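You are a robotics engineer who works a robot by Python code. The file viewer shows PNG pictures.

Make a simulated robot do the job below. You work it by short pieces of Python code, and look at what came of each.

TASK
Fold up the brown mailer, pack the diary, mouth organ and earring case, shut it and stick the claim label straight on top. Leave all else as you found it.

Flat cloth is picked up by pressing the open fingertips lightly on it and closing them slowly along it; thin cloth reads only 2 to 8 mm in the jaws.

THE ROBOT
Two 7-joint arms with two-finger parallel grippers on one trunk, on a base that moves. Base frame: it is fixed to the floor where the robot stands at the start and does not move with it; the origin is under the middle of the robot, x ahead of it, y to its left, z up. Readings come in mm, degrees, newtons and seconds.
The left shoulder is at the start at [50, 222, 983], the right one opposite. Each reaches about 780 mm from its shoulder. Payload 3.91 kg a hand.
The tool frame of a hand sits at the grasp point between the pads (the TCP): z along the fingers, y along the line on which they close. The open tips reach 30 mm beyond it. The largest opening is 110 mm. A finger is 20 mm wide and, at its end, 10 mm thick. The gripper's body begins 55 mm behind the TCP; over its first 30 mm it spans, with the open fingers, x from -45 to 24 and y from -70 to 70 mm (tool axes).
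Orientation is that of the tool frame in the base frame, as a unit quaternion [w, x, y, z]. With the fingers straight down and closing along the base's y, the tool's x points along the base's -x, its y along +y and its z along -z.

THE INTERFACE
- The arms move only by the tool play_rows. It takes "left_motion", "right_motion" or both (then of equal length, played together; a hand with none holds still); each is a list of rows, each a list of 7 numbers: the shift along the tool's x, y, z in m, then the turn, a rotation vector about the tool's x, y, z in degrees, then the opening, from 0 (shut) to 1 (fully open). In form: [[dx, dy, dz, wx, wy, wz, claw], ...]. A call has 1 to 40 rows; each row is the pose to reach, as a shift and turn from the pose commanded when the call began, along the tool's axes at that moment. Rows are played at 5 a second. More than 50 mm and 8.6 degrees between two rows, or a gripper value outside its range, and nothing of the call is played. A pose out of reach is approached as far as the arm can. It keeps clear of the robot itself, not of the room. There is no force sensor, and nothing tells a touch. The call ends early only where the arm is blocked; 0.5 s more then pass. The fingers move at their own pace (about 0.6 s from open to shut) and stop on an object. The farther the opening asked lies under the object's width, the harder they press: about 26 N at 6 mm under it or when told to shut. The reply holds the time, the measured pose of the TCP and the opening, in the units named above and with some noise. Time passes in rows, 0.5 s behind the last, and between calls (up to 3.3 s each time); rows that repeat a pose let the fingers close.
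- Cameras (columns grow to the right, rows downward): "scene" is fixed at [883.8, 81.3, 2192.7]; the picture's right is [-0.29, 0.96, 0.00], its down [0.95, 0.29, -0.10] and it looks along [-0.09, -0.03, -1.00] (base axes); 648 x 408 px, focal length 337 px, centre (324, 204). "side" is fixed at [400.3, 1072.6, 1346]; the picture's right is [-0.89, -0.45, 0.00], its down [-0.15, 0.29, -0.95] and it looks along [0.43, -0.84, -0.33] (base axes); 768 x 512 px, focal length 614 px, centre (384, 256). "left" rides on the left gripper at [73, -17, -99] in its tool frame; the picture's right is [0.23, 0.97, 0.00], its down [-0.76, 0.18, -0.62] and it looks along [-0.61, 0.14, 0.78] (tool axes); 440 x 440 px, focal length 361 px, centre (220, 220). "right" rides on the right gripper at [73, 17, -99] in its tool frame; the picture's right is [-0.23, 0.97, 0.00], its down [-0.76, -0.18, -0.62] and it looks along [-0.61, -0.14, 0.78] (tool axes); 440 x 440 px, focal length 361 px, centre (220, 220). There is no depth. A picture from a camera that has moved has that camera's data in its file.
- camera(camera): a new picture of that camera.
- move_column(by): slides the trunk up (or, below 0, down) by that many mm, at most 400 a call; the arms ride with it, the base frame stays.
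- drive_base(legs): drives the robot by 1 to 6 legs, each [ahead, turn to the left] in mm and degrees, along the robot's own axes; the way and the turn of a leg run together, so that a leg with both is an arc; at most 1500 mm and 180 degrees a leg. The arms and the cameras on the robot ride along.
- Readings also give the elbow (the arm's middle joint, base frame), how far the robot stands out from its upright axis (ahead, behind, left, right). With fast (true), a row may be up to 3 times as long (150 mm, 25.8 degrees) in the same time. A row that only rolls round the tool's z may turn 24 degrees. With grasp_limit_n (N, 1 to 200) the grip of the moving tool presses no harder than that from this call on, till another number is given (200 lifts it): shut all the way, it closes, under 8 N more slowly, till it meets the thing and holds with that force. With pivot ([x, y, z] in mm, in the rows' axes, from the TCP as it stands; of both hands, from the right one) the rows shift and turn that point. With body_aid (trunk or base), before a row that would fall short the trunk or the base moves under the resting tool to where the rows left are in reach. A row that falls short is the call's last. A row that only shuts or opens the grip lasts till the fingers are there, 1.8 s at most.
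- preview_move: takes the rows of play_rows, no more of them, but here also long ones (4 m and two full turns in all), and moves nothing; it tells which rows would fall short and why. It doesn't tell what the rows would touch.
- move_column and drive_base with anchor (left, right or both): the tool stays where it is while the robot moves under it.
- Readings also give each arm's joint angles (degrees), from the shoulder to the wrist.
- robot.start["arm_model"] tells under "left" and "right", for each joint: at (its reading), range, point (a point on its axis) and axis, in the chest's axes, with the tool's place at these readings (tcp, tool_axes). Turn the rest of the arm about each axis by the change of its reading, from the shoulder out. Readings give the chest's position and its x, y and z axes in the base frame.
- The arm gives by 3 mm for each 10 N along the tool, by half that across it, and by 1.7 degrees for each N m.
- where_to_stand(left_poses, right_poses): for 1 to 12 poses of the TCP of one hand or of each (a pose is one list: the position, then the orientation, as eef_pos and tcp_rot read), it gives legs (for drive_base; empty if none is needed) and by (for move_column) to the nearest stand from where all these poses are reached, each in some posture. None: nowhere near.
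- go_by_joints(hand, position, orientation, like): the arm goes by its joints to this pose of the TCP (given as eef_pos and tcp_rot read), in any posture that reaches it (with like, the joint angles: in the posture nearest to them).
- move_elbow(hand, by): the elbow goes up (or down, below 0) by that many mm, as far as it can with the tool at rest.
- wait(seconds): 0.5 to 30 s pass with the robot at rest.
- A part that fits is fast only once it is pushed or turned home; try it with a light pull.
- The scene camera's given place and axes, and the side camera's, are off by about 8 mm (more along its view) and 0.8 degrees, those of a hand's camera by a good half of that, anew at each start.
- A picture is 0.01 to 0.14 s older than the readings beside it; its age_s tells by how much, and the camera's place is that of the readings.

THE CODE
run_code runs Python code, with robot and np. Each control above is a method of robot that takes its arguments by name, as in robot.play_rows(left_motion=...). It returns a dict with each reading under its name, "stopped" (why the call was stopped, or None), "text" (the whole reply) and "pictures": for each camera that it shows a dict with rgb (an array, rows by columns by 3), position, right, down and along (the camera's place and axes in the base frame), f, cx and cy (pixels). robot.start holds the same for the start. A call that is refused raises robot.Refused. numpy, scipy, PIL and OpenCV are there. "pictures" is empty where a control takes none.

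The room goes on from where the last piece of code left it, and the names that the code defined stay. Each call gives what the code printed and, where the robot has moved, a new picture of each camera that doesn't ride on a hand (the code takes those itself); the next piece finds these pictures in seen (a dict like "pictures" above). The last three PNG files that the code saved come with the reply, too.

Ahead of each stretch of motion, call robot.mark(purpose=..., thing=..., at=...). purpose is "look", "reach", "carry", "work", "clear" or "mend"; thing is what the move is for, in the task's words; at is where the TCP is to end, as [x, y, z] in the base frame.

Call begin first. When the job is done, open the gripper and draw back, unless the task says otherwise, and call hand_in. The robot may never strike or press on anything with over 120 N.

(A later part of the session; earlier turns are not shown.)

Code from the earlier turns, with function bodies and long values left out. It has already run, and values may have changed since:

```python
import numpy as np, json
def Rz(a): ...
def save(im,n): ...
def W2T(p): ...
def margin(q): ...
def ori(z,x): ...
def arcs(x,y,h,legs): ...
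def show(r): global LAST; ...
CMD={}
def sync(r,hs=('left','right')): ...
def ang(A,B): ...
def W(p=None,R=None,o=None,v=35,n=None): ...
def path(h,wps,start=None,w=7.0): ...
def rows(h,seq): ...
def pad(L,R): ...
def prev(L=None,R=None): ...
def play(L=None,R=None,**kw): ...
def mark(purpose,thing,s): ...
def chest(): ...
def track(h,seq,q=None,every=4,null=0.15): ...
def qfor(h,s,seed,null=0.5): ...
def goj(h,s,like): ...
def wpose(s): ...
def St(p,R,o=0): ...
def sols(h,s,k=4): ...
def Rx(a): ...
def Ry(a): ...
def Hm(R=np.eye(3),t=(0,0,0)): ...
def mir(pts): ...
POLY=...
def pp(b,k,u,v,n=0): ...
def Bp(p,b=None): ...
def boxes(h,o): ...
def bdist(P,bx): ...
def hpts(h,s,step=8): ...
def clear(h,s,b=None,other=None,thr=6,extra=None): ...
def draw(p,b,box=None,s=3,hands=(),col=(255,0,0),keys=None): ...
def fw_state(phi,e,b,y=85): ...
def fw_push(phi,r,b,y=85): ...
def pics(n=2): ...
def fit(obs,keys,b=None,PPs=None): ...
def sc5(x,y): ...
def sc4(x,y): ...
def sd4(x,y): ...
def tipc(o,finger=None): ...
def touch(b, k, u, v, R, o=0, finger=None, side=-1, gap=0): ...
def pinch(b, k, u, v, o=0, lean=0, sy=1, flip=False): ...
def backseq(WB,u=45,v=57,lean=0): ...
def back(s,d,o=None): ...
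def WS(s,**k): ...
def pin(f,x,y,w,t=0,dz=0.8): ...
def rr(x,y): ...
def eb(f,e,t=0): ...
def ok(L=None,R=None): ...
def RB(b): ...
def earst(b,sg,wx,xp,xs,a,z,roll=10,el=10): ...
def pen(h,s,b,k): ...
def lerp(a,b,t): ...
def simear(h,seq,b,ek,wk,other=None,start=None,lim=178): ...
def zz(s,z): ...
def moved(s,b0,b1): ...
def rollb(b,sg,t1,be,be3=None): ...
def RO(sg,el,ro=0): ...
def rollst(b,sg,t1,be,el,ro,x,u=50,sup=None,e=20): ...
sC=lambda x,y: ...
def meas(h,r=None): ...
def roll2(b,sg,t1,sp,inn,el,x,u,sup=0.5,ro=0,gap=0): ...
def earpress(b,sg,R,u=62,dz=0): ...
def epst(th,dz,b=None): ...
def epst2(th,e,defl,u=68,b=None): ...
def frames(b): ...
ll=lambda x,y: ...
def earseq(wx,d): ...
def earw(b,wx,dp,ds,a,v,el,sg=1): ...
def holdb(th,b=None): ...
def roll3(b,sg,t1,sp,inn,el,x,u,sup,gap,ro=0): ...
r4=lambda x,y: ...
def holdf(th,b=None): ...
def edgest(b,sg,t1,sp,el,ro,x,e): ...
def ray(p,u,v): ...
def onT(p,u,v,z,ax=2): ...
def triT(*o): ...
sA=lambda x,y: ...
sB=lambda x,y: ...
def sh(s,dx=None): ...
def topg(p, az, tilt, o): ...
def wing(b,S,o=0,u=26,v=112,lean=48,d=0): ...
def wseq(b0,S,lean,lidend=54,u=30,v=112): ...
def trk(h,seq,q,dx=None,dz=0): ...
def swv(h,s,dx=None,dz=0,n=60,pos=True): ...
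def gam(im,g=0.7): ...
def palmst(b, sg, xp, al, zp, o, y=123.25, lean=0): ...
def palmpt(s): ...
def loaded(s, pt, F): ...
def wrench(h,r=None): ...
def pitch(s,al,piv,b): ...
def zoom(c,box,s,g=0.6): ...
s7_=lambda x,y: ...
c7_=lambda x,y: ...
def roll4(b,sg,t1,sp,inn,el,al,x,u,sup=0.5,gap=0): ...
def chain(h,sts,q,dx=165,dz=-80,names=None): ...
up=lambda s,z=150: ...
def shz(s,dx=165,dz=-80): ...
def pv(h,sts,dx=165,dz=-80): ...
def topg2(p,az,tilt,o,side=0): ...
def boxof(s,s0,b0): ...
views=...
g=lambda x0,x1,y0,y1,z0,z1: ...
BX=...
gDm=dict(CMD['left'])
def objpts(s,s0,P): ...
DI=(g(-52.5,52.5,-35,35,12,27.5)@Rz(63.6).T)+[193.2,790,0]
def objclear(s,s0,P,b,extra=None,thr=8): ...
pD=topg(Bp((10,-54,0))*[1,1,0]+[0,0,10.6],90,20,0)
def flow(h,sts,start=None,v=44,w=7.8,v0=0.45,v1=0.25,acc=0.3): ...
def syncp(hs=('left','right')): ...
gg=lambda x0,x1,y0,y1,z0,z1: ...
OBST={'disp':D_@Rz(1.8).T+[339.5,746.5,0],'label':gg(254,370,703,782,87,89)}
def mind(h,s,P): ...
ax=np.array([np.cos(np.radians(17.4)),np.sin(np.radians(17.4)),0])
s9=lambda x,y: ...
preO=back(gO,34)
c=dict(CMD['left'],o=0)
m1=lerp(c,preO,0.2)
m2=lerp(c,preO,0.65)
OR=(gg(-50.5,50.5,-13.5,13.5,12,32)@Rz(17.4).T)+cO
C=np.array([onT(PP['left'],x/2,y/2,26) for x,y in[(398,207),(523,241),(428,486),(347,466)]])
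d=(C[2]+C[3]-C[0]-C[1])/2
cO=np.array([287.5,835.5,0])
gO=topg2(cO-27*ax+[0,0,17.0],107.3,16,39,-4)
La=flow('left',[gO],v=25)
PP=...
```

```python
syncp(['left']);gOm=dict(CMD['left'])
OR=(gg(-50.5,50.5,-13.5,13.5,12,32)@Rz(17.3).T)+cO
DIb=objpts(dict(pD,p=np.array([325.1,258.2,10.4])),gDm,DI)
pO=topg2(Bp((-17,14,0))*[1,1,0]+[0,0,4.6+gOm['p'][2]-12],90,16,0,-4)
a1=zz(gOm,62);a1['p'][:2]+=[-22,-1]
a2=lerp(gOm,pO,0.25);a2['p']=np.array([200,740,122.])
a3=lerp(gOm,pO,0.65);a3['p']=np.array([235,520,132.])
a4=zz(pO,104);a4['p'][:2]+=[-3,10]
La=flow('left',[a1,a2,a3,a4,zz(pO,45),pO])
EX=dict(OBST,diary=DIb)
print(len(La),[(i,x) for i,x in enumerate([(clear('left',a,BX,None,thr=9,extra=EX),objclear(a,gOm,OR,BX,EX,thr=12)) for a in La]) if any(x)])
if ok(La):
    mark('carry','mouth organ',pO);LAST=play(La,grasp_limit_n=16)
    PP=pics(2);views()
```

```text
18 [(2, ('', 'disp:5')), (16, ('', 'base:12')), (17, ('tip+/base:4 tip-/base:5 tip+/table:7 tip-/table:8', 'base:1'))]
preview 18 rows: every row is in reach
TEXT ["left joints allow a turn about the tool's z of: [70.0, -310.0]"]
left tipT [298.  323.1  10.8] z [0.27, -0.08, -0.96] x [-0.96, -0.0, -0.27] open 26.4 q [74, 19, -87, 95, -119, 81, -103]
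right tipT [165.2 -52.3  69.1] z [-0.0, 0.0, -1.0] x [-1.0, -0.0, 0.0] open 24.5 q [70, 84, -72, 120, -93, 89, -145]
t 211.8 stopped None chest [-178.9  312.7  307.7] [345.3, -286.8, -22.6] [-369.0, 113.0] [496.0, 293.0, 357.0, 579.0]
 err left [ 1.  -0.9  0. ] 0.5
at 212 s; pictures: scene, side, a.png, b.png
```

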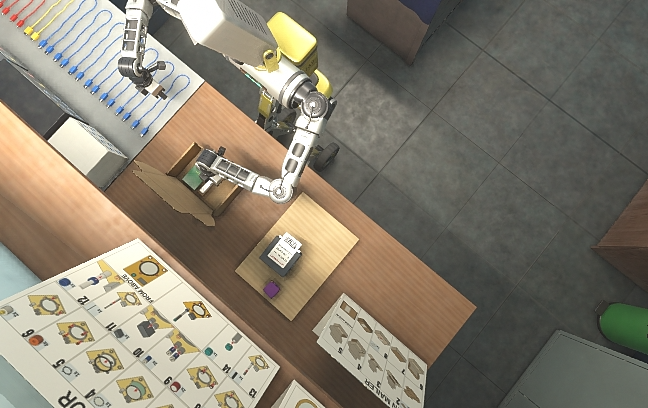

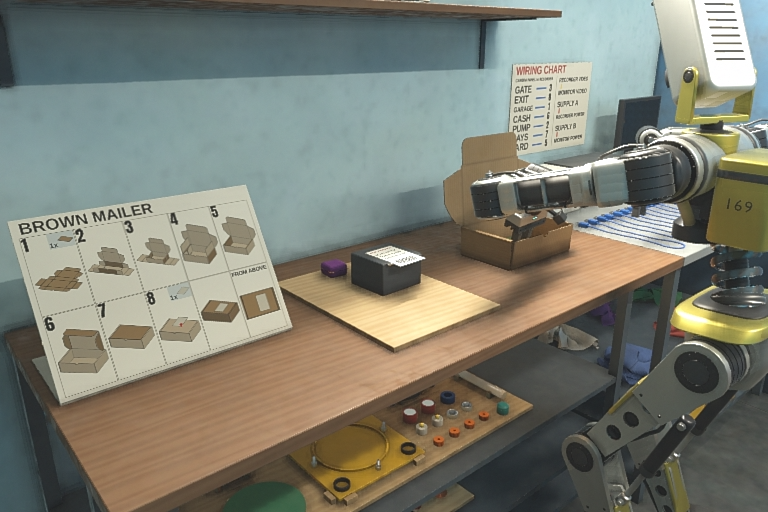

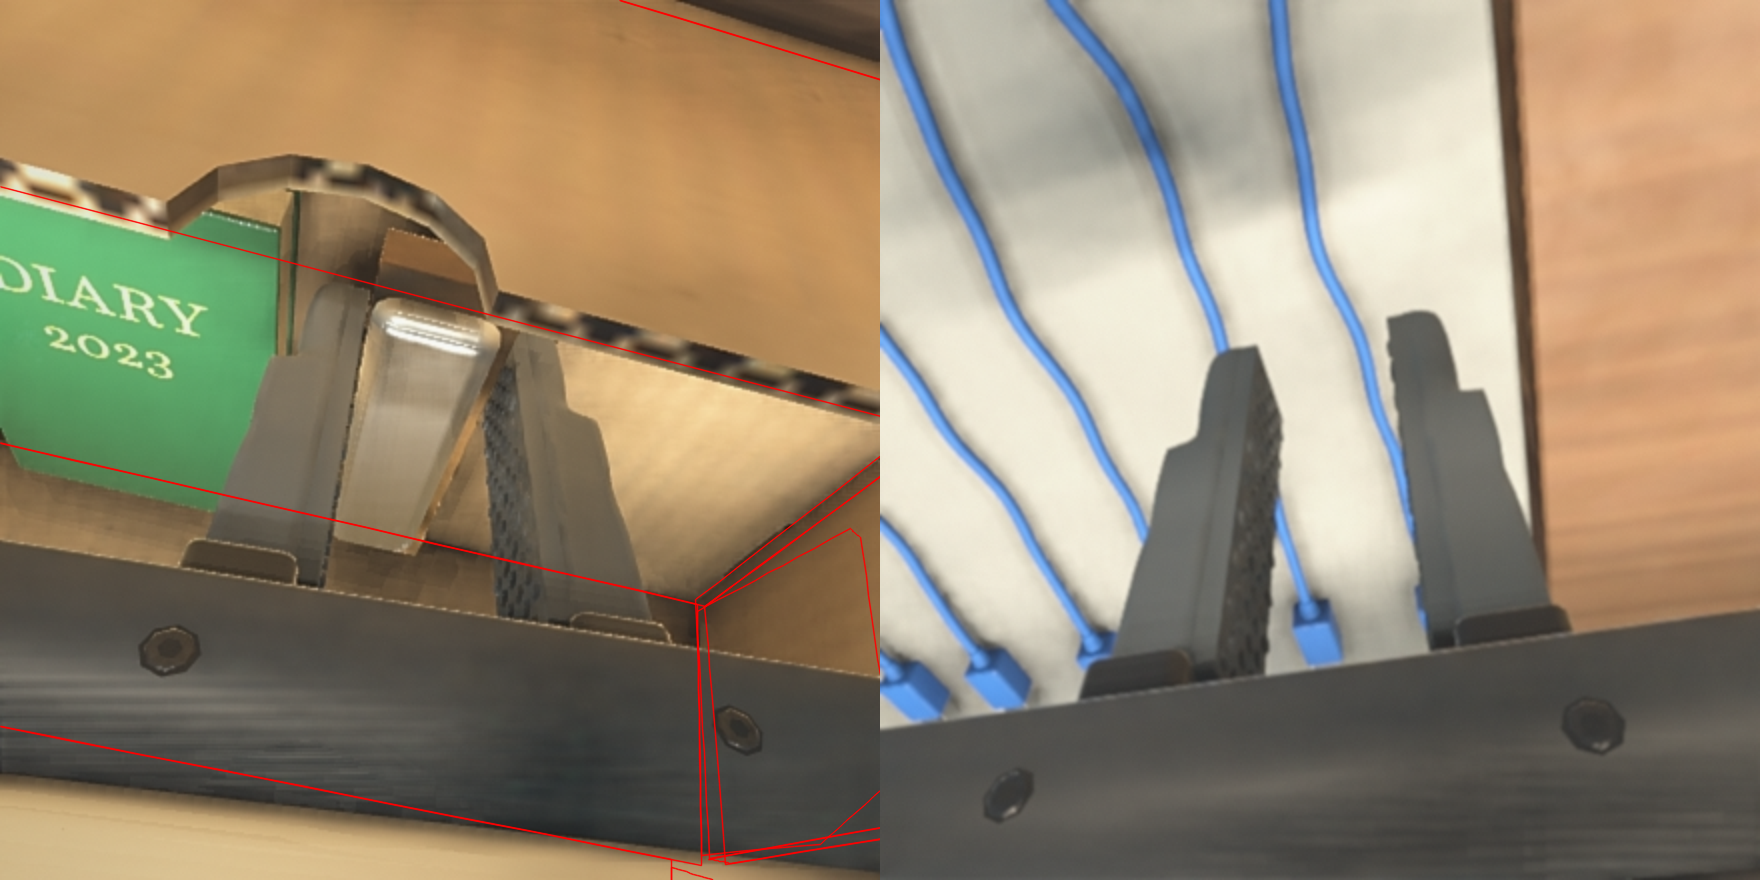

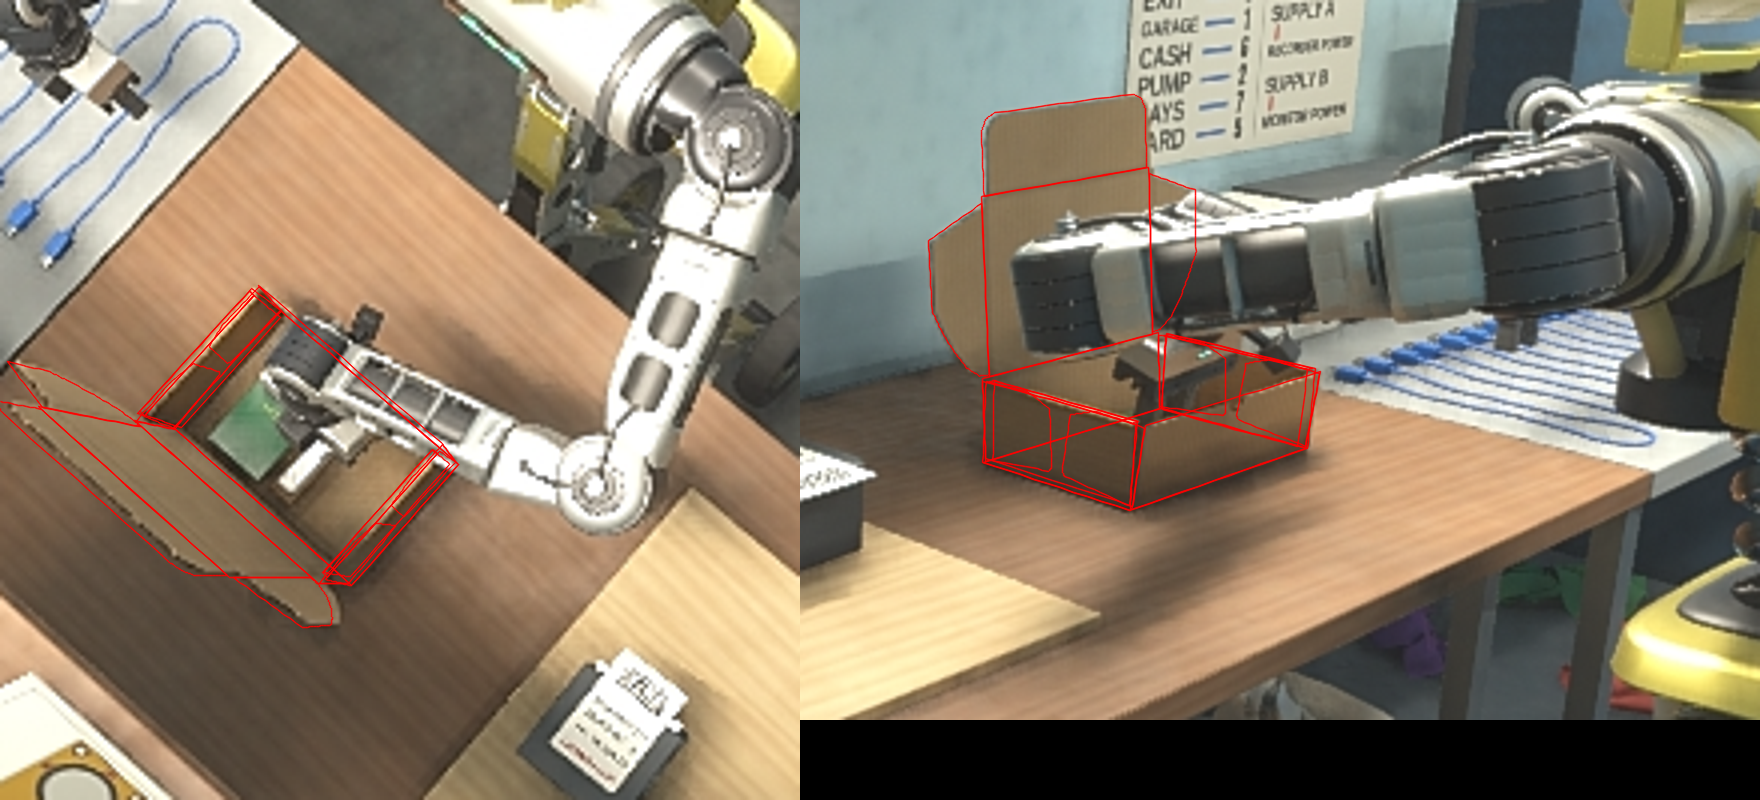

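```python
D_=gg(-54,54,-57.5,57.5,12,87);D_=D_[(np.abs(D_[:,0])>53)|(np.abs(D_[:,1])>56)|(D_[:,2]>86)]
OBST={'disp':D_@Rz(1.8).T+[345,745.5,0],'label':gg(257,370,701,780,84,88)}
print(W2T(PP['scene']['position']),W2T(PP['side']['position']))
q=np.array([75,50,-76,40,-105,65,-150.])
for az in(122,128):
  for tilt,side in((20,0),(23,0),(26,0),(23,-4),(26,-5)):
    for z in(23,27):
        s=topg2([468,800.5,z],az,tilt,80,side);qq,e=qfor('left',s,q,0.1)
        print(az,tilt,side,z,[(round(a),n) for a,n in(mind('left',s,OBST['disp']),mind('left',s,OBST['label']))],qq.round(0),round(e))
print([onT(PP['side'],*s9(*p),z) for p,z in[((380,470),12),((420,305),44),((283,385),30),((512,385),30)]])
```

```text
[ 176.1  856.9 1370.9] [-658.1 1596.   528.1]
122 20 0 23 [(10, 'body'), (11, 'cam')] [  80.   32.  -80.   19. -104.   64. -159.] 0
122 20 0 27 [(13, 'body'), (15, 'cam')] [  80.   32.  -81.   20. -104.   65. -159.] 0
122 23 0 23 [(5, 'cam'), (4, 'cam')] [  79.   38.  -82.   32. -106.   62. -151.] 0
122 23 0 27 [(9, 'cam'), (8, 'cam')] [  79.   38.  -82.   32. -106.   63. -151.] 0
122 26 0 23 [(-2, 'cam'), (-3, 'cam')] [  78.   42.  -83.   39. -109.   60. -146.] 0
122 26 0 27 [(1, 'cam'), (0, 'cam')] [  78.   42.  -83.   40. -109.   61. -146.] 0
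122 23 -4 23 [(4, 'body'), (4, 'cam')] [  78.   40.  -80.   33. -103.   61. -154.] 0
122 23 -4 27 [(7, 'body'), (8, 'cam')] [  78.   41.  -80.   34. -104.   61. -154.] 0
122 26 -5 23 [(-2, 'cam'), (-3, 'cam')] [  77.   44.  -80.   41. -105.   58. -150.] 0
122 26 -5 27 [(1, 'cam'), (0, 'cam')] [  77.   44.  -80.   41. -105.   58. -150.] 0
128 20 0 23 [(8, 'body'), (11, 'cam')] [  80.   29.  -80.   15. -106.   65. -154.] 0
128 20 0 27 [(12, 'body'), (15, 'cam')] [  81.   30.  -81.   16. -106.   66. -154.] 0
128 23 0 23 [(5, 'cam'), (4, 'cam')] [  79.   36.  -82.   30. -108.   64. -145.] 0
128 23 0 27 [(9, 'cam'), (8, 'cam')] [  80.   36.  -83.   30. -108.   64. -145.] 0
128 26 0 23 [(-2, 'cam'), (-3, 'cam')] [  78.   40.  -84.   38. -111.   62. -139.] 0
128 26 0 27 [(1, 'cam'), (0, 'cam')] [  79.   40.  -84.   38. -111.   62. -139.] 0
128 23 -4 23 [(2, 'body'), (4, 'cam')] [  78.   39.  -81.   33. -106.   62. -146.] 0
128 23 -4 27 [(6, 'body'), (8, 'cam')] [  78.   40.  -81.   34. -106.   62. -146.] 0
128 26 -5 23 [(-2, 'cam'), (-2, 'cam')] [  77.   43.  -81.   41. -108.   59. -142.] 0
128 26 -5 27 [(1, 'cam'), (0, 'cam')] [  77.   43.  -81.   41. -108.   59. -141.] 0
[array([460.6, 812.4,  12. ]), array([485.9, 779.9,  44. ]), array([490.1, 822.1,  30. ]), array([450.5, 776.1,  30. ])]
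at 212 s; pictures: none, as the robot has not moved
```

```python
gC=topg2([469,801,26],127,21.5,82,0);preC=back(gC,12);preC['p']=preC['p']+[0,0,36]
o1=dict(CMD['left'],o=35)
u1=zz(o1,100);u1['p'][:2]+=[0,12];u1['o']=38
u2=lerp(u1,preC,0.5);u2['p']=np.array([345,570,138.]);u2['o']=60
u3=lerp(u1,preC,0.93);u3['p']=np.array([440,772,118.]);u3['o']=82
La=flow('left',[u1,u2,u3,preC],start=o1)
Lfull=[o1]+La+flow('left',[gC],start=preC)
print(len(La),[(i,x) for i,x in enumerate([clear('left',a,BX,None,thr=11,extra=OBST) for a in Lfull]) if x])
if ok(Lfull):
    mark('clear','mouth organ',o1);LAST=play([o1],grasp_limit_n=200)
    mark('reach','earring case',preC);LAST=play(La)
    PP=pics(3);views(sd=(270,100,590,340))
```

```text
17 [(0, 'tip+/base:3 tip-/base:6 tip+/table:6 tip-/table:9'), (20, 'body/disp:9 cam/label:10')]
preview 21 rows: every row is in reach
TEXT ["left joints allow a turn about the tool's z of: [70.0, -310.0]"]
left tipT [298.  323.5  10.8] z [0.27, -0.07, -0.96] x [-0.96, -0.0, -0.27] open 34.5 q [74, 19, -87, 95, -119, 81, -104]
right tipT [165.1 -52.2  69.1] z [-0.0, 0.0, -1.0] x [-1.0, -0.0, 0.0] open 24.5 q [70, 84, -72, 120, -93, 89, -145]
t 212.4 stopped None chest [-179.   312.8  307.7] [345.3, -286.8, -22.6] [-369.0, 113.0] [497.0, 293.0, 355.0, 579.0]
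 err left [ 1.  -0.5 -0. ] 0.3
TEXT ["left joints allow a turn about the tool's z of: [20.0, -320.0]"]
left tipT [465.5 799.   72.1] z [0.29, 0.22, -0.93] x [-0.74, -0.56, -0.37] open 81.7 q [83, 38, -77, 33, -112, 72, -147]
right tipT [165.1 -52.2  69.1] z [-0.0, 0.0, -1.0] x [-1.0, -0.0, 0.0] open 24.5 q [70, 84, -72, 120, -93, 89, -145]
t 216.5 stopped None chest [-178.9  312.7  307.7] [345.3, -286.8, -22.6] [-369.0, 113.0] [683.0, 293.0, 532.0, 579.0]
 err left [-0.   0.6 -1.1] 0.3
at 217 s; pictures: scene, side, a.png, b.png
```

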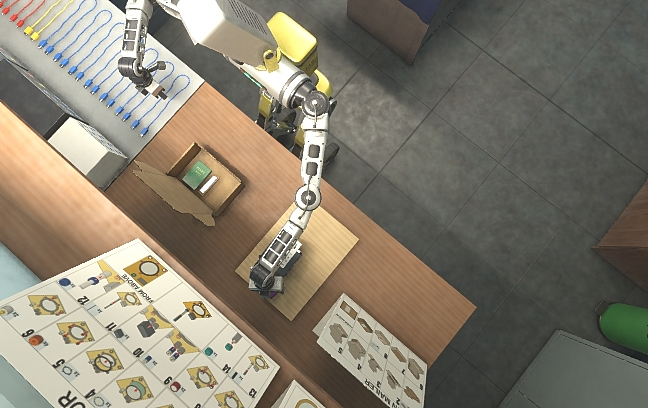

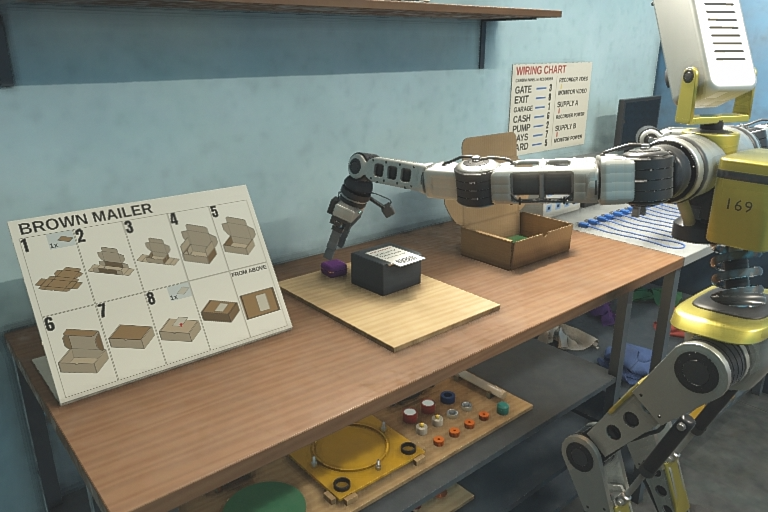

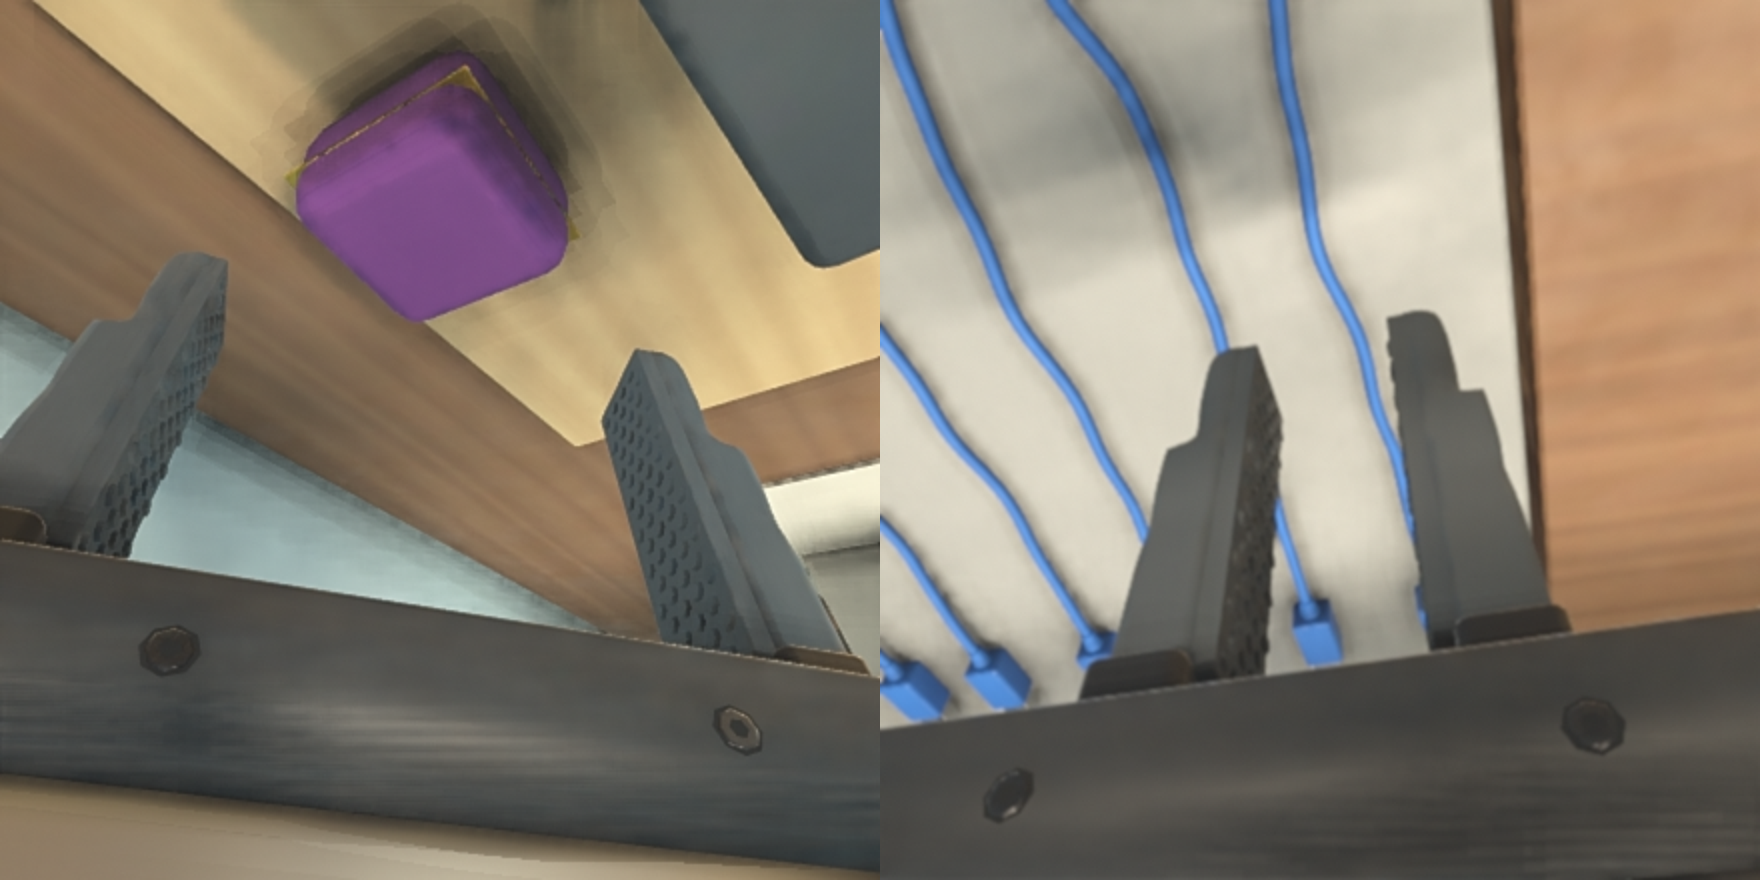

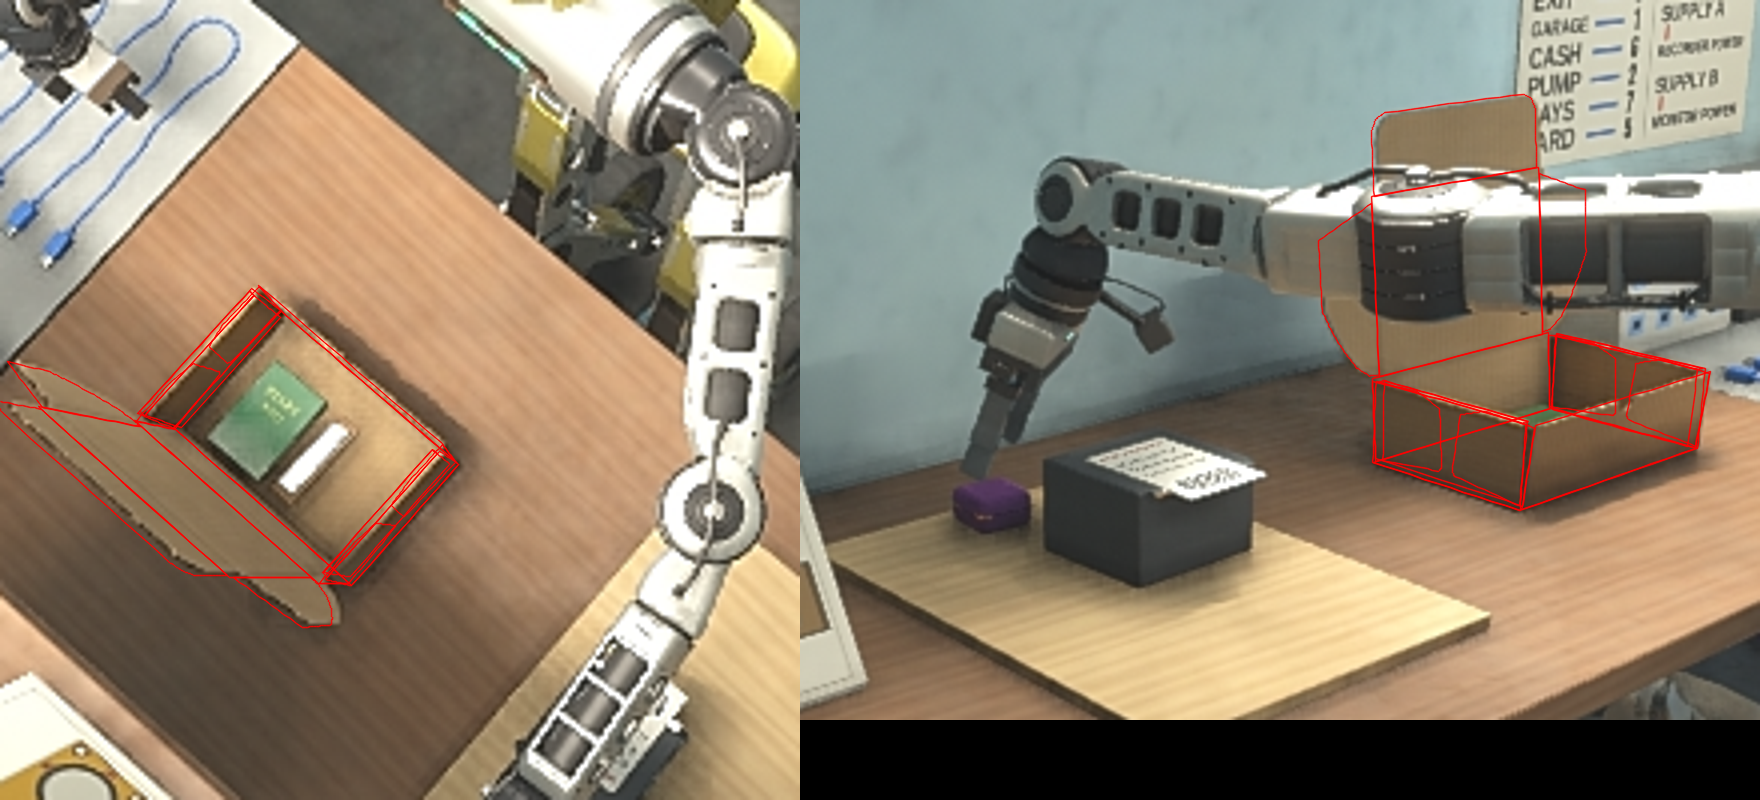

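```python
for z in(26,30,34):
    C=np.array([onT(PP['left'],x/2,y/2,z) for x,y in[(285,180),(467,66),(578,238)]]);d=C[2]-C[0];print(z,(C[0]+C[2])/2,np.linalg.norm(d),np.degrees(np.arctan2(d[1],d[0])))
print('disp corner',[onT(PP['left'],815/2,268/2,z) for z in(78,82,86)], triT((PP['left'],815/2,268/2),(PP['side'],290+553/9,225+268/9)))
print('tray corner',onT(PP['left'],577/2,446/2,12))
print(triT((PP['left'],578/2,238/2),(PP['side'],290+362/9,235+337/9)))
```

```text
26 [474.2 802.3  26. ] 72.808974066137 130.44860823826244
30 [471.6 799.8  30. ] 70.67776755357433 130.44860823826244
34 [468.9 797.3  34. ] 68.54656104101153 130.44860823826247
disp corner [array([398.5, 812.8,  78. ]), array([397.8, 808.2,  82. ]), array([397.1, 803.7,  86. ])] (array([396.3, 804. ,  84. ]), [1.7, 1.7])
tray corner [515.8 939.3  12. ]
(array([448.4, 826.1,  30.8]), [0.1, 0.1])
at 217 s; pictures: none, as the robot has not moved
```

```python
syncp(['left'])
gC=topg2([471.5,799.8,25],130,22,88,0)
La=flow('left',[gC],v=25)
print([clear('left',a,None,None,thr=11,extra=OBST) for a in La])
if ok(La):
    mark('reach','earring case',gC);LAST=play(La)
    LAST=play([dict(gC,o=0)],grasp_limit_n=10)
    PP=pics(3);save(draw(PP['left'],None,s=2),'a.png')
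```

```text
['', '', '', 'body/disp:8 cam/disp:9 cam/label:8']
preview 4 rows: every row is in reach
TEXT ["left joints allow a turn about the tool's z of: [20.0, -320.0]"]
left tipT [471.2 800.3  23.5] z [0.29, 0.24, -0.93] x [-0.71, -0.6, -0.37] open 88.2 q [79, 32, -77, 22, -112, 65, -147]
right tipT [165.2 -52.3  69.1] z [-0.0, 0.0, -1.0] x [-1.0, -0.0, 0.0] open 24.5 q [70, 84, -72, 120, -93, 89, -145]
t 218.6 stopped None chest [-178.9  312.7  307.7] [345.3, -286.8, -22.6] [-369.0, 113.0] [691.0, 293.0, 534.0, 579.0]
 err left [-0.3  0.5 -1.5] 0.2
TEXT ["left joints allow a turn about the tool's z of: [20.0, -320.0]"]
left tipT [471.5 800.   23.2] z [0.29, 0.24, -0.93] x [-0.71, -0.6, -0.38] open 69.8 q [79, 32, -77, 22, -112, 65, -147]
right tipT [165.1 -52.2  69.1] z [-0.0, 0.0, -1.0] x [-1.0, -0.0, 0.0] open 24.5 q [70, 84, -72, 120, -93, 89, -145]
t 219.9 stopped None chest [-178.9  312.7  307.7] [345.3, -286.8, -22.6] [-369.0, 113.0] [686.0, 293.0, 527.0, 579.0]
 err left [ 0.   0.2 -1.8] 0.2
at 220 s; pictures: scene, side, a.png
```

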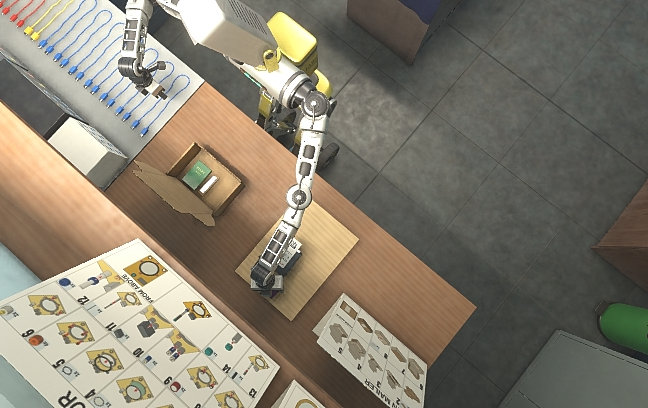

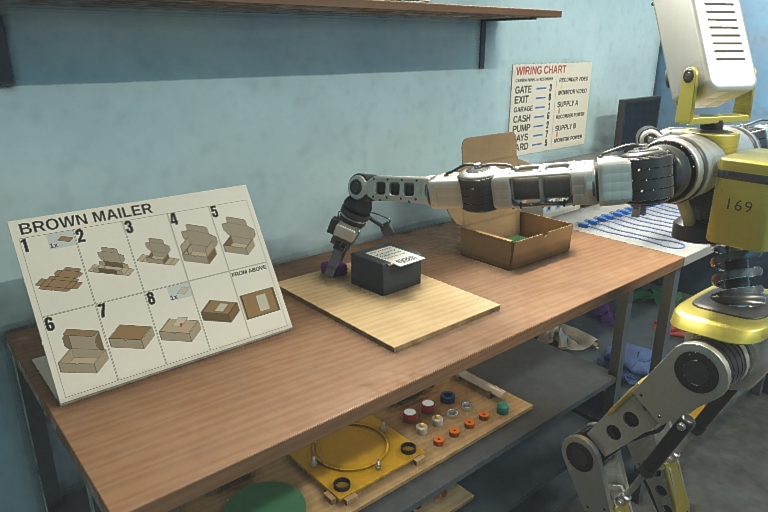

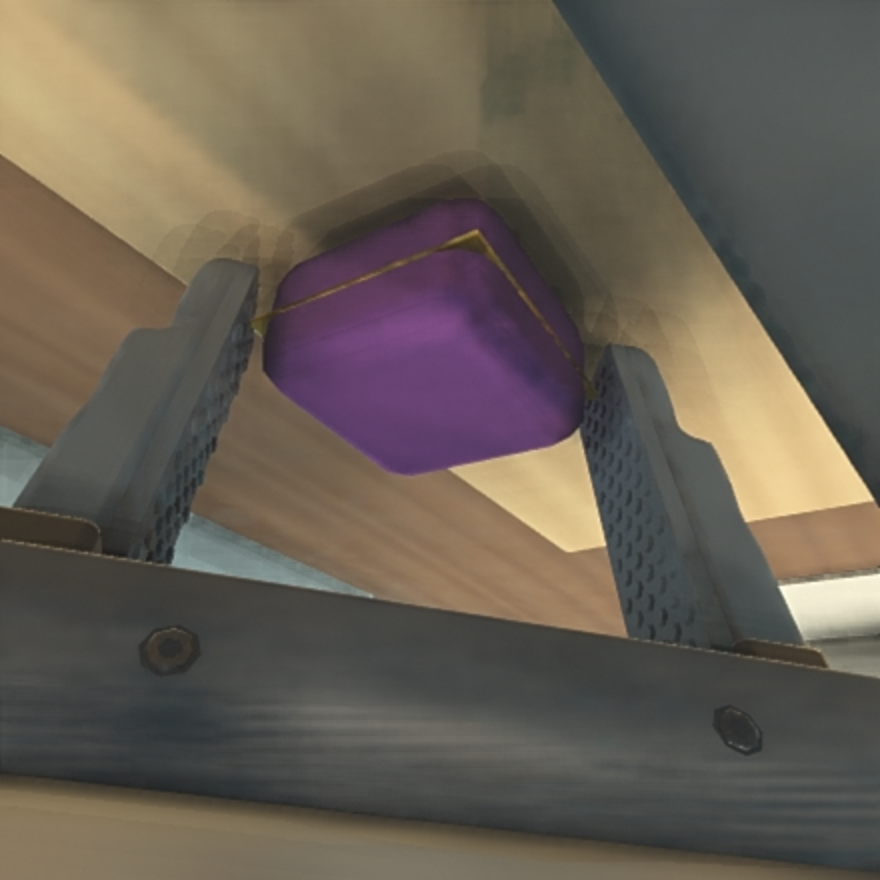

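```python
syncp();gCm=dict(CMD['left'])
def wst(b,S,l,w,o=0,d=0,u=30,v=112,lean=82): return wing(dict(b,lid=l,wL=w,wR=w),S,o,u,v,lean,d)
for lean in(82,65,50):
  print('lean',lean)
  for h,S in(('left','L'),('right','R')):
    q=np.array([90,20,-95,80,-95,90,-10.]) if h=='left' else np.array([90,20,-95,80,-95,90,-10.])
    ks=[(0,0,45),(0,0,0),(0,30,0),(2,60,0),(8,93,0),(22,93,0),(30,93,0),(36,93,0),(42,93,0),(36,93,60),(36,93,125)]
    for l,w,d in ks:
        s=wst(BX,S,l,w,0,d,lean=lean);q,e=qfor(h,s,q,0.15)
        print(' ',h,(l,w,d),s['p'].round(0),q.round(0),round(margin(q)),round(e),clear(h,s,dict(BX,lid=l,wL=w,wR=w),thr=6) if h=='left' else '')
  break
```

```text
lean 82
  left (0, 0, 45) [420. 461. 234.] [104.   2. -92.  13. -75. 107. -76.] 8 4 
  left (0, 0, 0) [415. 454. 190.] [ 102.    9. -100.   29.  -68.  100.  -69.] 15 0 tip+/wL:-0 tip-/wL:-0 fin+/wL:-0 fin-/wL:-0
  left (0, 30, 0) [400. 450. 192.] [ 107.   17. -104.   49.  -65.   92.  -29.] 23 0 tip+/wL:-0 tip-/wL:-0 fin+/wL:-0 fin-/wL:-0
  left (2, 60, 0) [385. 440. 192.] [ 110.   21. -106.   63.  -69.   86.   10.] 29 0 tip+/wL:-0 tip-/wL:-0 fin+/wL:-0 fin-/wL:-0
  left (8, 93, 0) [370. 423. 190.] [ 112.   23. -107.   77.  -76.   82.   54.] 33 0 tip+/wL:-0 tip-/wL:0 fin+/wL:-0 fin-/wL:0
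  left (22, 93, 0) [344. 423. 178.] [ 113.   31. -105.  100.  -94.   75.   73.] 40 0 tip+/wL:-0 tip-/wL:0 fin+/wL:-0 fin-/wL:0
  left (30, 93, 0) [331. 423. 169.] [ 110.   35. -104.  111. -107.   75.   83.] 33 0 tip+/wL:-0 tip-/wL:0 fin+/wL:-0 fin-/wL:0
  left (36, 93, 0) [322. 423. 161.] [ 108.   36. -105.  118. -118.   76.   90.] 26 0 tip+/wL:-0 tip-/wL:0 fin+/wL:-0 fin-/wL:0
  left (42, 93, 0) [314. 423. 152.] [ 105.   37. -106.  124. -129.   78.   97.] 20 0 tip+/wL:-0 tip-/wL:0 fin+/wL:-0 fin-/wL:0
  left (36, 93, 60) [285. 422. 208.] [ 115.   38. -101.  124. -109.   81.   92.] 20 0 
  left (36, 93, 125) [245. 422. 259.] [125.  39. -98. 128. -98.  84.  93.] 16 0 
  right (0, 0, 45) [420. 159. 234.] [104.   2. -93.  13. -75. 107. -77.] 8 4 
  right (0, 0, 0) [415. 166. 190.] [ 102.   10. -100.   29.  -68.  100.  -69.] 15 0 
  right (0, 30, 0) [400. 170. 192.] [ 107.   18. -104.   50.  -65.   92.  -29.] 23 0 
  right (2, 60, 0) [385. 180. 192.] [ 110.   22. -106.   64.  -69.   86.    9.] 29 0 
  right (8, 93, 0) [370. 197. 190.] [ 112.   24. -107.   77.  -77.   82.   54.] 33 0 
  right (22, 93, 0) [344. 197. 178.] [ 113.   32. -105.  101.  -95.   75.   72.] 40 0 
  right (30, 93, 0) [331. 197. 169.] [ 110.   36. -104.  112. -108.   75.   82.] 32 0 
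  right (36, 93, 0) [322. 197. 161.] [ 107.   38. -104.  118. -118.   76.   90.] 26 0 
  right (42, 93, 0) [314. 197. 152.] [ 105.   39. -106.  124. -129.   78.   97.] 20 0 
  right (36, 93, 60) [285. 198. 208.] [ 115.   39. -101.  125. -110.   81.   91.] 19 0 
  right (36, 93, 125) [245. 198. 259.] [125.  40. -98. 129. -98.  84.  92.] 15 0
at 220 s; pictures: none, as the robot has not moved
```

```python
print(POLY['flap'],POLY['wL'])
def flapst(b,l,f,o=0,u=47,v=88,lean=90,d=0,dn=0):
    M=frames(dict(b,lid=l,flap=f))['flap'];eu,ev,n=M[:3,0],M[:3,1],M[:3,2]
    z=np.sin(np.radians(lean))*ev-np.cos(np.radians(lean))*eu;x=-eu+(eu@z)*z;x/=np.linalg.norm(x)
    return back(St((M@[u,-v,dn,1])[:3],np.stack([x,np.cross(z,x),z],1),o),d)
for lean in(90,70):
    q=np.array([107,38,-104,118,-118,76,90.])
    for l in(48,54):
        q2,e=qfor('right',wst(BX,'R',l,93),q,0.15);print('wing',l,q2.round(0),round(e))
    s0=wst(BX,'R',50,93,d=45);q,e=qfor('right',s0,q,0.15)
    s1=flapst(BX,50,0,lean=lean,d=45);print('rot',ang(s0['R'],s1['R']))
    mid=lerp(s0,s1,0.5);mid['p']=mid['p']+[0,-45,0]
    q=track('right',flow('right',[mid,s1],start=s0),q,every=3)
    for l,f in[(50,0),(50,30),(50,60),(52,85),(60,96),(70,96),(76,96)]:
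        s=flapst(BX,l,f,lean=lean);q,e=qfor('right',s,q,0.15);print(lean,(l,f),s['p'].round(0),q.round(0),round(margin(q)),round(e),clear('right',dict(s,o=2.5),dict(BX,lid=l,flap=f,wL=88,wR=88),thr=6))
```

```text
[(0, 111), (55, 111), (65, 105), (69.5, 94), (69.5, -94), (65, -105), (55, -111), (0, -111)] [(0, -2), (12, -3), (28, -13), (45, -33), (58, -53), (67, -70), (67, -130), (0, -153)]
wing 48 [ 103.   38. -109.  129. -140.   80.  104.] 0
wing 54 [ 103.   37. -115.  132. -151.   83.  112.] 0
rot 123.16558041370958
  right 2 [ 109.   55. -104.  137. -125.   68.  100.] m 7 e 0.0
  right 5 [106.  69. -99. 128. -96.  52.  79.] m 16 e 0.0
  right 8 [100.  73. -94. 115. -62.  51.  58.] m 29 e 0.0
  right 11 [ 91.  71. -90. 105. -35.  55.  46.] m 39 e 0.0
  right 14 [ 80.  68. -86.  98. -13.  58.  39.] m 46 e 0.0
  right 17 [ 74.  66. -84.  97.  -3.  59.  36.] m 47 e 0.0
90 (50, 0) [260. 222. 227.] [ 72.  61. -82. 100.  -5.  52.  38.] 44 0 tip+/flap:1 tip-/flap:1 fin+/flap:4 fin-/flap:4
90 (50, 30) [248. 222. 206.] [ 63.  62. -75. 102.  -9.  51.   8.] 42 0 tip+/flap:1 tip-/flap:1 fin+/flap:4 fin-/flap:4
90 (50, 60) [248. 222. 181.] [ 55.  60. -68. 100. -13.  52. -22.] 44 0 tip+/flap:1 tip-/flap:1 fin+/flap:4 fin-/flap:4
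90 (52, 85) [254. 222. 158.] [ 49.  57. -63.  96. -18.  55. -49.] 48 0 tip+/flap:1 tip-/flap:1 fin+/flap:4 fin-/flap:4 fin+/wR:5
90 (60, 96) [252. 222. 131.] [ 43.  55. -59.  94. -21.  56. -69.] 50 0 tip+/flap:1 tip-/flap:1 fin+/flap:4 fin-/flap:4 tip+/wR:3 fin+/wR:-1
90 (70, 96) [245. 222. 104.] [ 39.  53. -58.  92. -22.  57. -82.] 52 0 tip+/flap:1 tip-/flap:1 fin+/flap:4 fin-/flap:4 tip+/wR:3 fin+/wR:-1
90 (76, 96) [243. 222.  87.] [ 36.  52. -57.  90. -23.  58. -90.] 54 0 tip-/front:6 fin-/front:0 tip+/flap:1 tip-/flap:1 fin+/flap:4 fin-/flap:4 fin+/eFR:-5 fin-/eFR:-1 tip+/wR:3 fin+/wR:-1 fin+/outR:-6 fin-/outR:-3 tip+/spR:5 tip-/spR:5 fin+/spR:-6 fin-/spR:-3 tip+/inR:5 tip-/inR:5 fin+/inR:-5 fin-/inR:-3
wing 48 [ 103.   38. -109.  129. -140.   80.  104.] 0
wing 54 [ 103.   37. -115.  132. -151.   83.  112.] 0
rot 111.37284949048724
  right 2 [ 109.   54. -104.  138. -127.   71.  104.] m 6 e 0.0
  right 5 [ 107.   69.  -98.  132. -104.   56.   92.] m 12 e 0.0
  right 8 [103.  75. -93. 124. -76.  50.  79.] m 20 e 0.0
  right 11 [ 96.  77. -90. 117. -52.  46.  70.] m 27 e 0.0
  right 14 [ 87.  77. -87. 115. -30.  40.  63.] m 29 e 0.0
  right 16 [ 83.  76. -86. 115. -24.  38.  61.] m 29 e 0.0
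70 (50, 0) [260. 222. 227.] [ 81.  69. -85. 116. -29.  31.  65.] 28 0 tip+/flap:1 tip-/flap:1 fin+/flap:3 fin-/flap:3
70 (50, 30) [248. 222. 206.] [ 56.  71. -69. 121. -19.  23.  18.] 23 0 tip+/flap:1 tip-/flap:1 fin+/flap:3 fin-/flap:3
70 (50, 60) [248. 222. 181.] [ 29.  64. -48. 116. -11.  28. -29.] 28 0 tip+/flap:1 tip-/flap:1 fin+/flap:3 fin-/flap:3
70 (52, 85) [254. 222. 158.] [ 20.  52. -39. 105. -15.  42. -58.] 39 0 tip+/flap:1 tip-/flap:1 fin+/flap:3 fin-/flap:3
70 (60, 96) [252. 222. 131.] [ 18.  44. -36.  95. -19.  55. -77.] 49 0 tip+/flap:1 tip-/flap:1 fin+/flap:3 fin-/flap:3 tip+/wR:5 fin+/wR:1 wrist/table:5
70 (70, 96) [245. 222. 104.] [ 18.  40. -36.  88. -21.  63. -89.] 52 0 fin-/front:4 tip+/flap:1 tip-/flap:1 fin+/flap:3 fin-/flap:3 fin+/eFR:-2 fin-/eFR:3 tip+/wR:5 fin+/wR:1 fin+/outR:-4 fin-/outR:0 fin+/spR:-4 fin-/spR:0 fin+/inR:-3 fin-/inR:2 wrist/table:-26
70 (76, 96) [243. 222.  87.] [ 19.  38. -37.  83. -21.  68. -97.] 47 0 tip-/front:3 fin-/front:-3 tip+/flap:1 tip-/flap:1 fin+/flap:3 fin-/flap:3 fin+/eFR:-7 fin-/eFR:-7 tip+/wR:5 fin+/wR:1 fin+/outR:-7 fin-/outR:-7 tip+/spR:5 fin+/spR:-7 fin-/spR:-5 tip+/inR:5 fin+/inR:-6 fin-/inR:-4 body/table:2 motor/table:-3 wrist/table:-42
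at 220 s; pictures: none, as the robot has not moved
```

```python
CS=(gg(-25,25,-25,25,13,46)@Rz(-4.6).T)+[471,799,0]
ORb=objpts(dict(pO,p=np.array([298,323.3,10.8])),gOm,OR)
pC=topg2(Bp((0,69,0))*[1,1,0]+[0,0,4.6+gCm['p'][2]-13],195,22,0,0)
a1=zz(gCm,92);a1['p'][:2]+=[0,-8]
a2=lerp(gCm,pC,0.3);a2['p']=np.array([425,715,138.])
a3=lerp(gCm,pC,0.75);a3['p']=np.array([330,520,140.])
a4=zz(pC,112);a4['p'][:2]+=[0,12]
La=flow('left',[a1,a2,a3,a4,zz(pC,50),pC])
preR=wst(BX,'R',0,0,30,0,u=88,v=116)
r1=lerp(CMD['right'],preR,0.55);r1['p']=np.array([300,20,165.])
Rr=flow('right',[r1,preR],v=36,w=6.5)
EX=dict(OBST,diary=DIb,organ=ORb)
S,n=pad(La,Rr)
print(len(La),len(Rr),[(i,x) for i,x in enumerate([(clear('left',a,BX,b,thr=10,extra=EX),objclear(a,gCm,CS,BX,EX,thr=12),clear('right',b,BX,thr=12)) for a,b in zip(S['left'],S['right'])]) if any(x)])
print(ok(La,Rr));track('left',La,every=5);track('right',Rr,every=5)
```

```text
17 17 [(15, ('', 'base:12 organ:7', '')), (16, ('tip+/base:7 tip-/base:8', 'base:1 organ:7', ''))]
preview 17 rows: every row is in reach
True
  left 4 [  91.   42.  -85.   60. -114.   90. -105.] m 25 e 0.0
  left 9 [100.  29. -98.  82. -96. 105. -42.] m 10 e 0.0
  left 14 [  95.    1. -111.   62.  -82.   95.  -17.] m 20 e 0.0
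  left 16 [  91.    0. -113.   60.  -84.   92.  -17.] m 23 e 0.0
  right 4 [  83.   67.  -74.  104.  -88.  101. -118.] m 14 e 0.0
  right 9 [ 99.  47. -89.  78. -79. 101. -92.] m 14 e 0.0
  right 14 [ 104.   22. -100.   40.  -69.  100.  -75.] m 15 e 0.0
  right 16 [ 103.   16. -102.   30.  -68.  101.  -75.] m 14 e 0.0
at 220 s; pictures: scene, side
```

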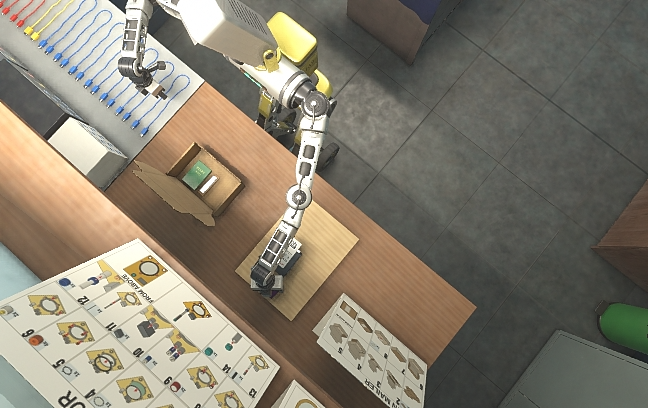

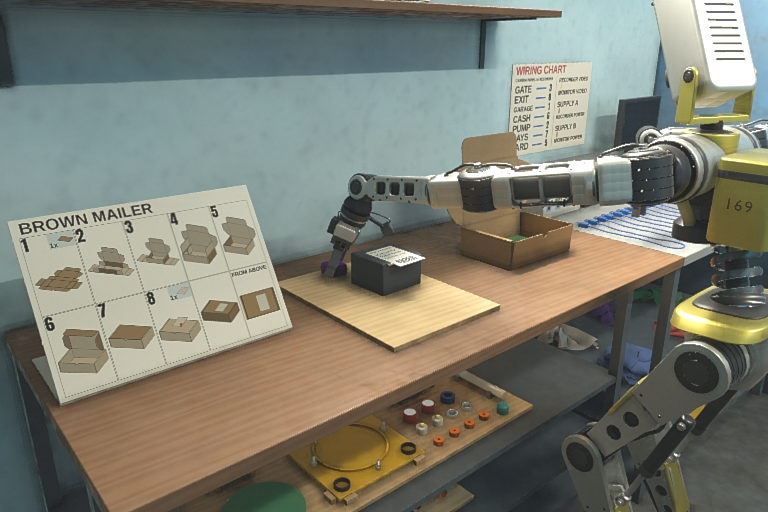

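```python
if ok(La,Rr):
    mark('carry','earring case',pC);LAST=play(La,Rr,grasp_limit_n=12)
    PP=pics(3);views()
```

```text
preview 17 rows: every row is in reach
TEXT ["left joints allow a turn about the tool's z of: [150.0, -190.0]", "right joints allow a turn about the tool's z of: [240.0, -90.0]"]
left tipT [316.4 378.5  18.6] z [-0.1, 0.36, -0.93] x [0.25, -0.89, -0.37] open 69.7 q [90, 0, -110, 58, -86, 94, -18]
right tipT [416.4 108.  193.1] z [-0.11, 0.14, -0.98] x [0.01, 0.99, 0.14] open 29.3 q [98, 15, -83, 27, -85, 106, -75]
t 223.8 stopped None chest [-179.7  313.2  309.2] [345.3, -286.8, -22.6] [-369.0, 113.0] [666.0, 293.0, 293.0, 335.0]
 err left [ 2.4 -0.5  3.8] 0.3
 err right [ 0.7  0.5 -1. ] 0.3
at 224 s; pictures: scene, side, a.png, b.png
```

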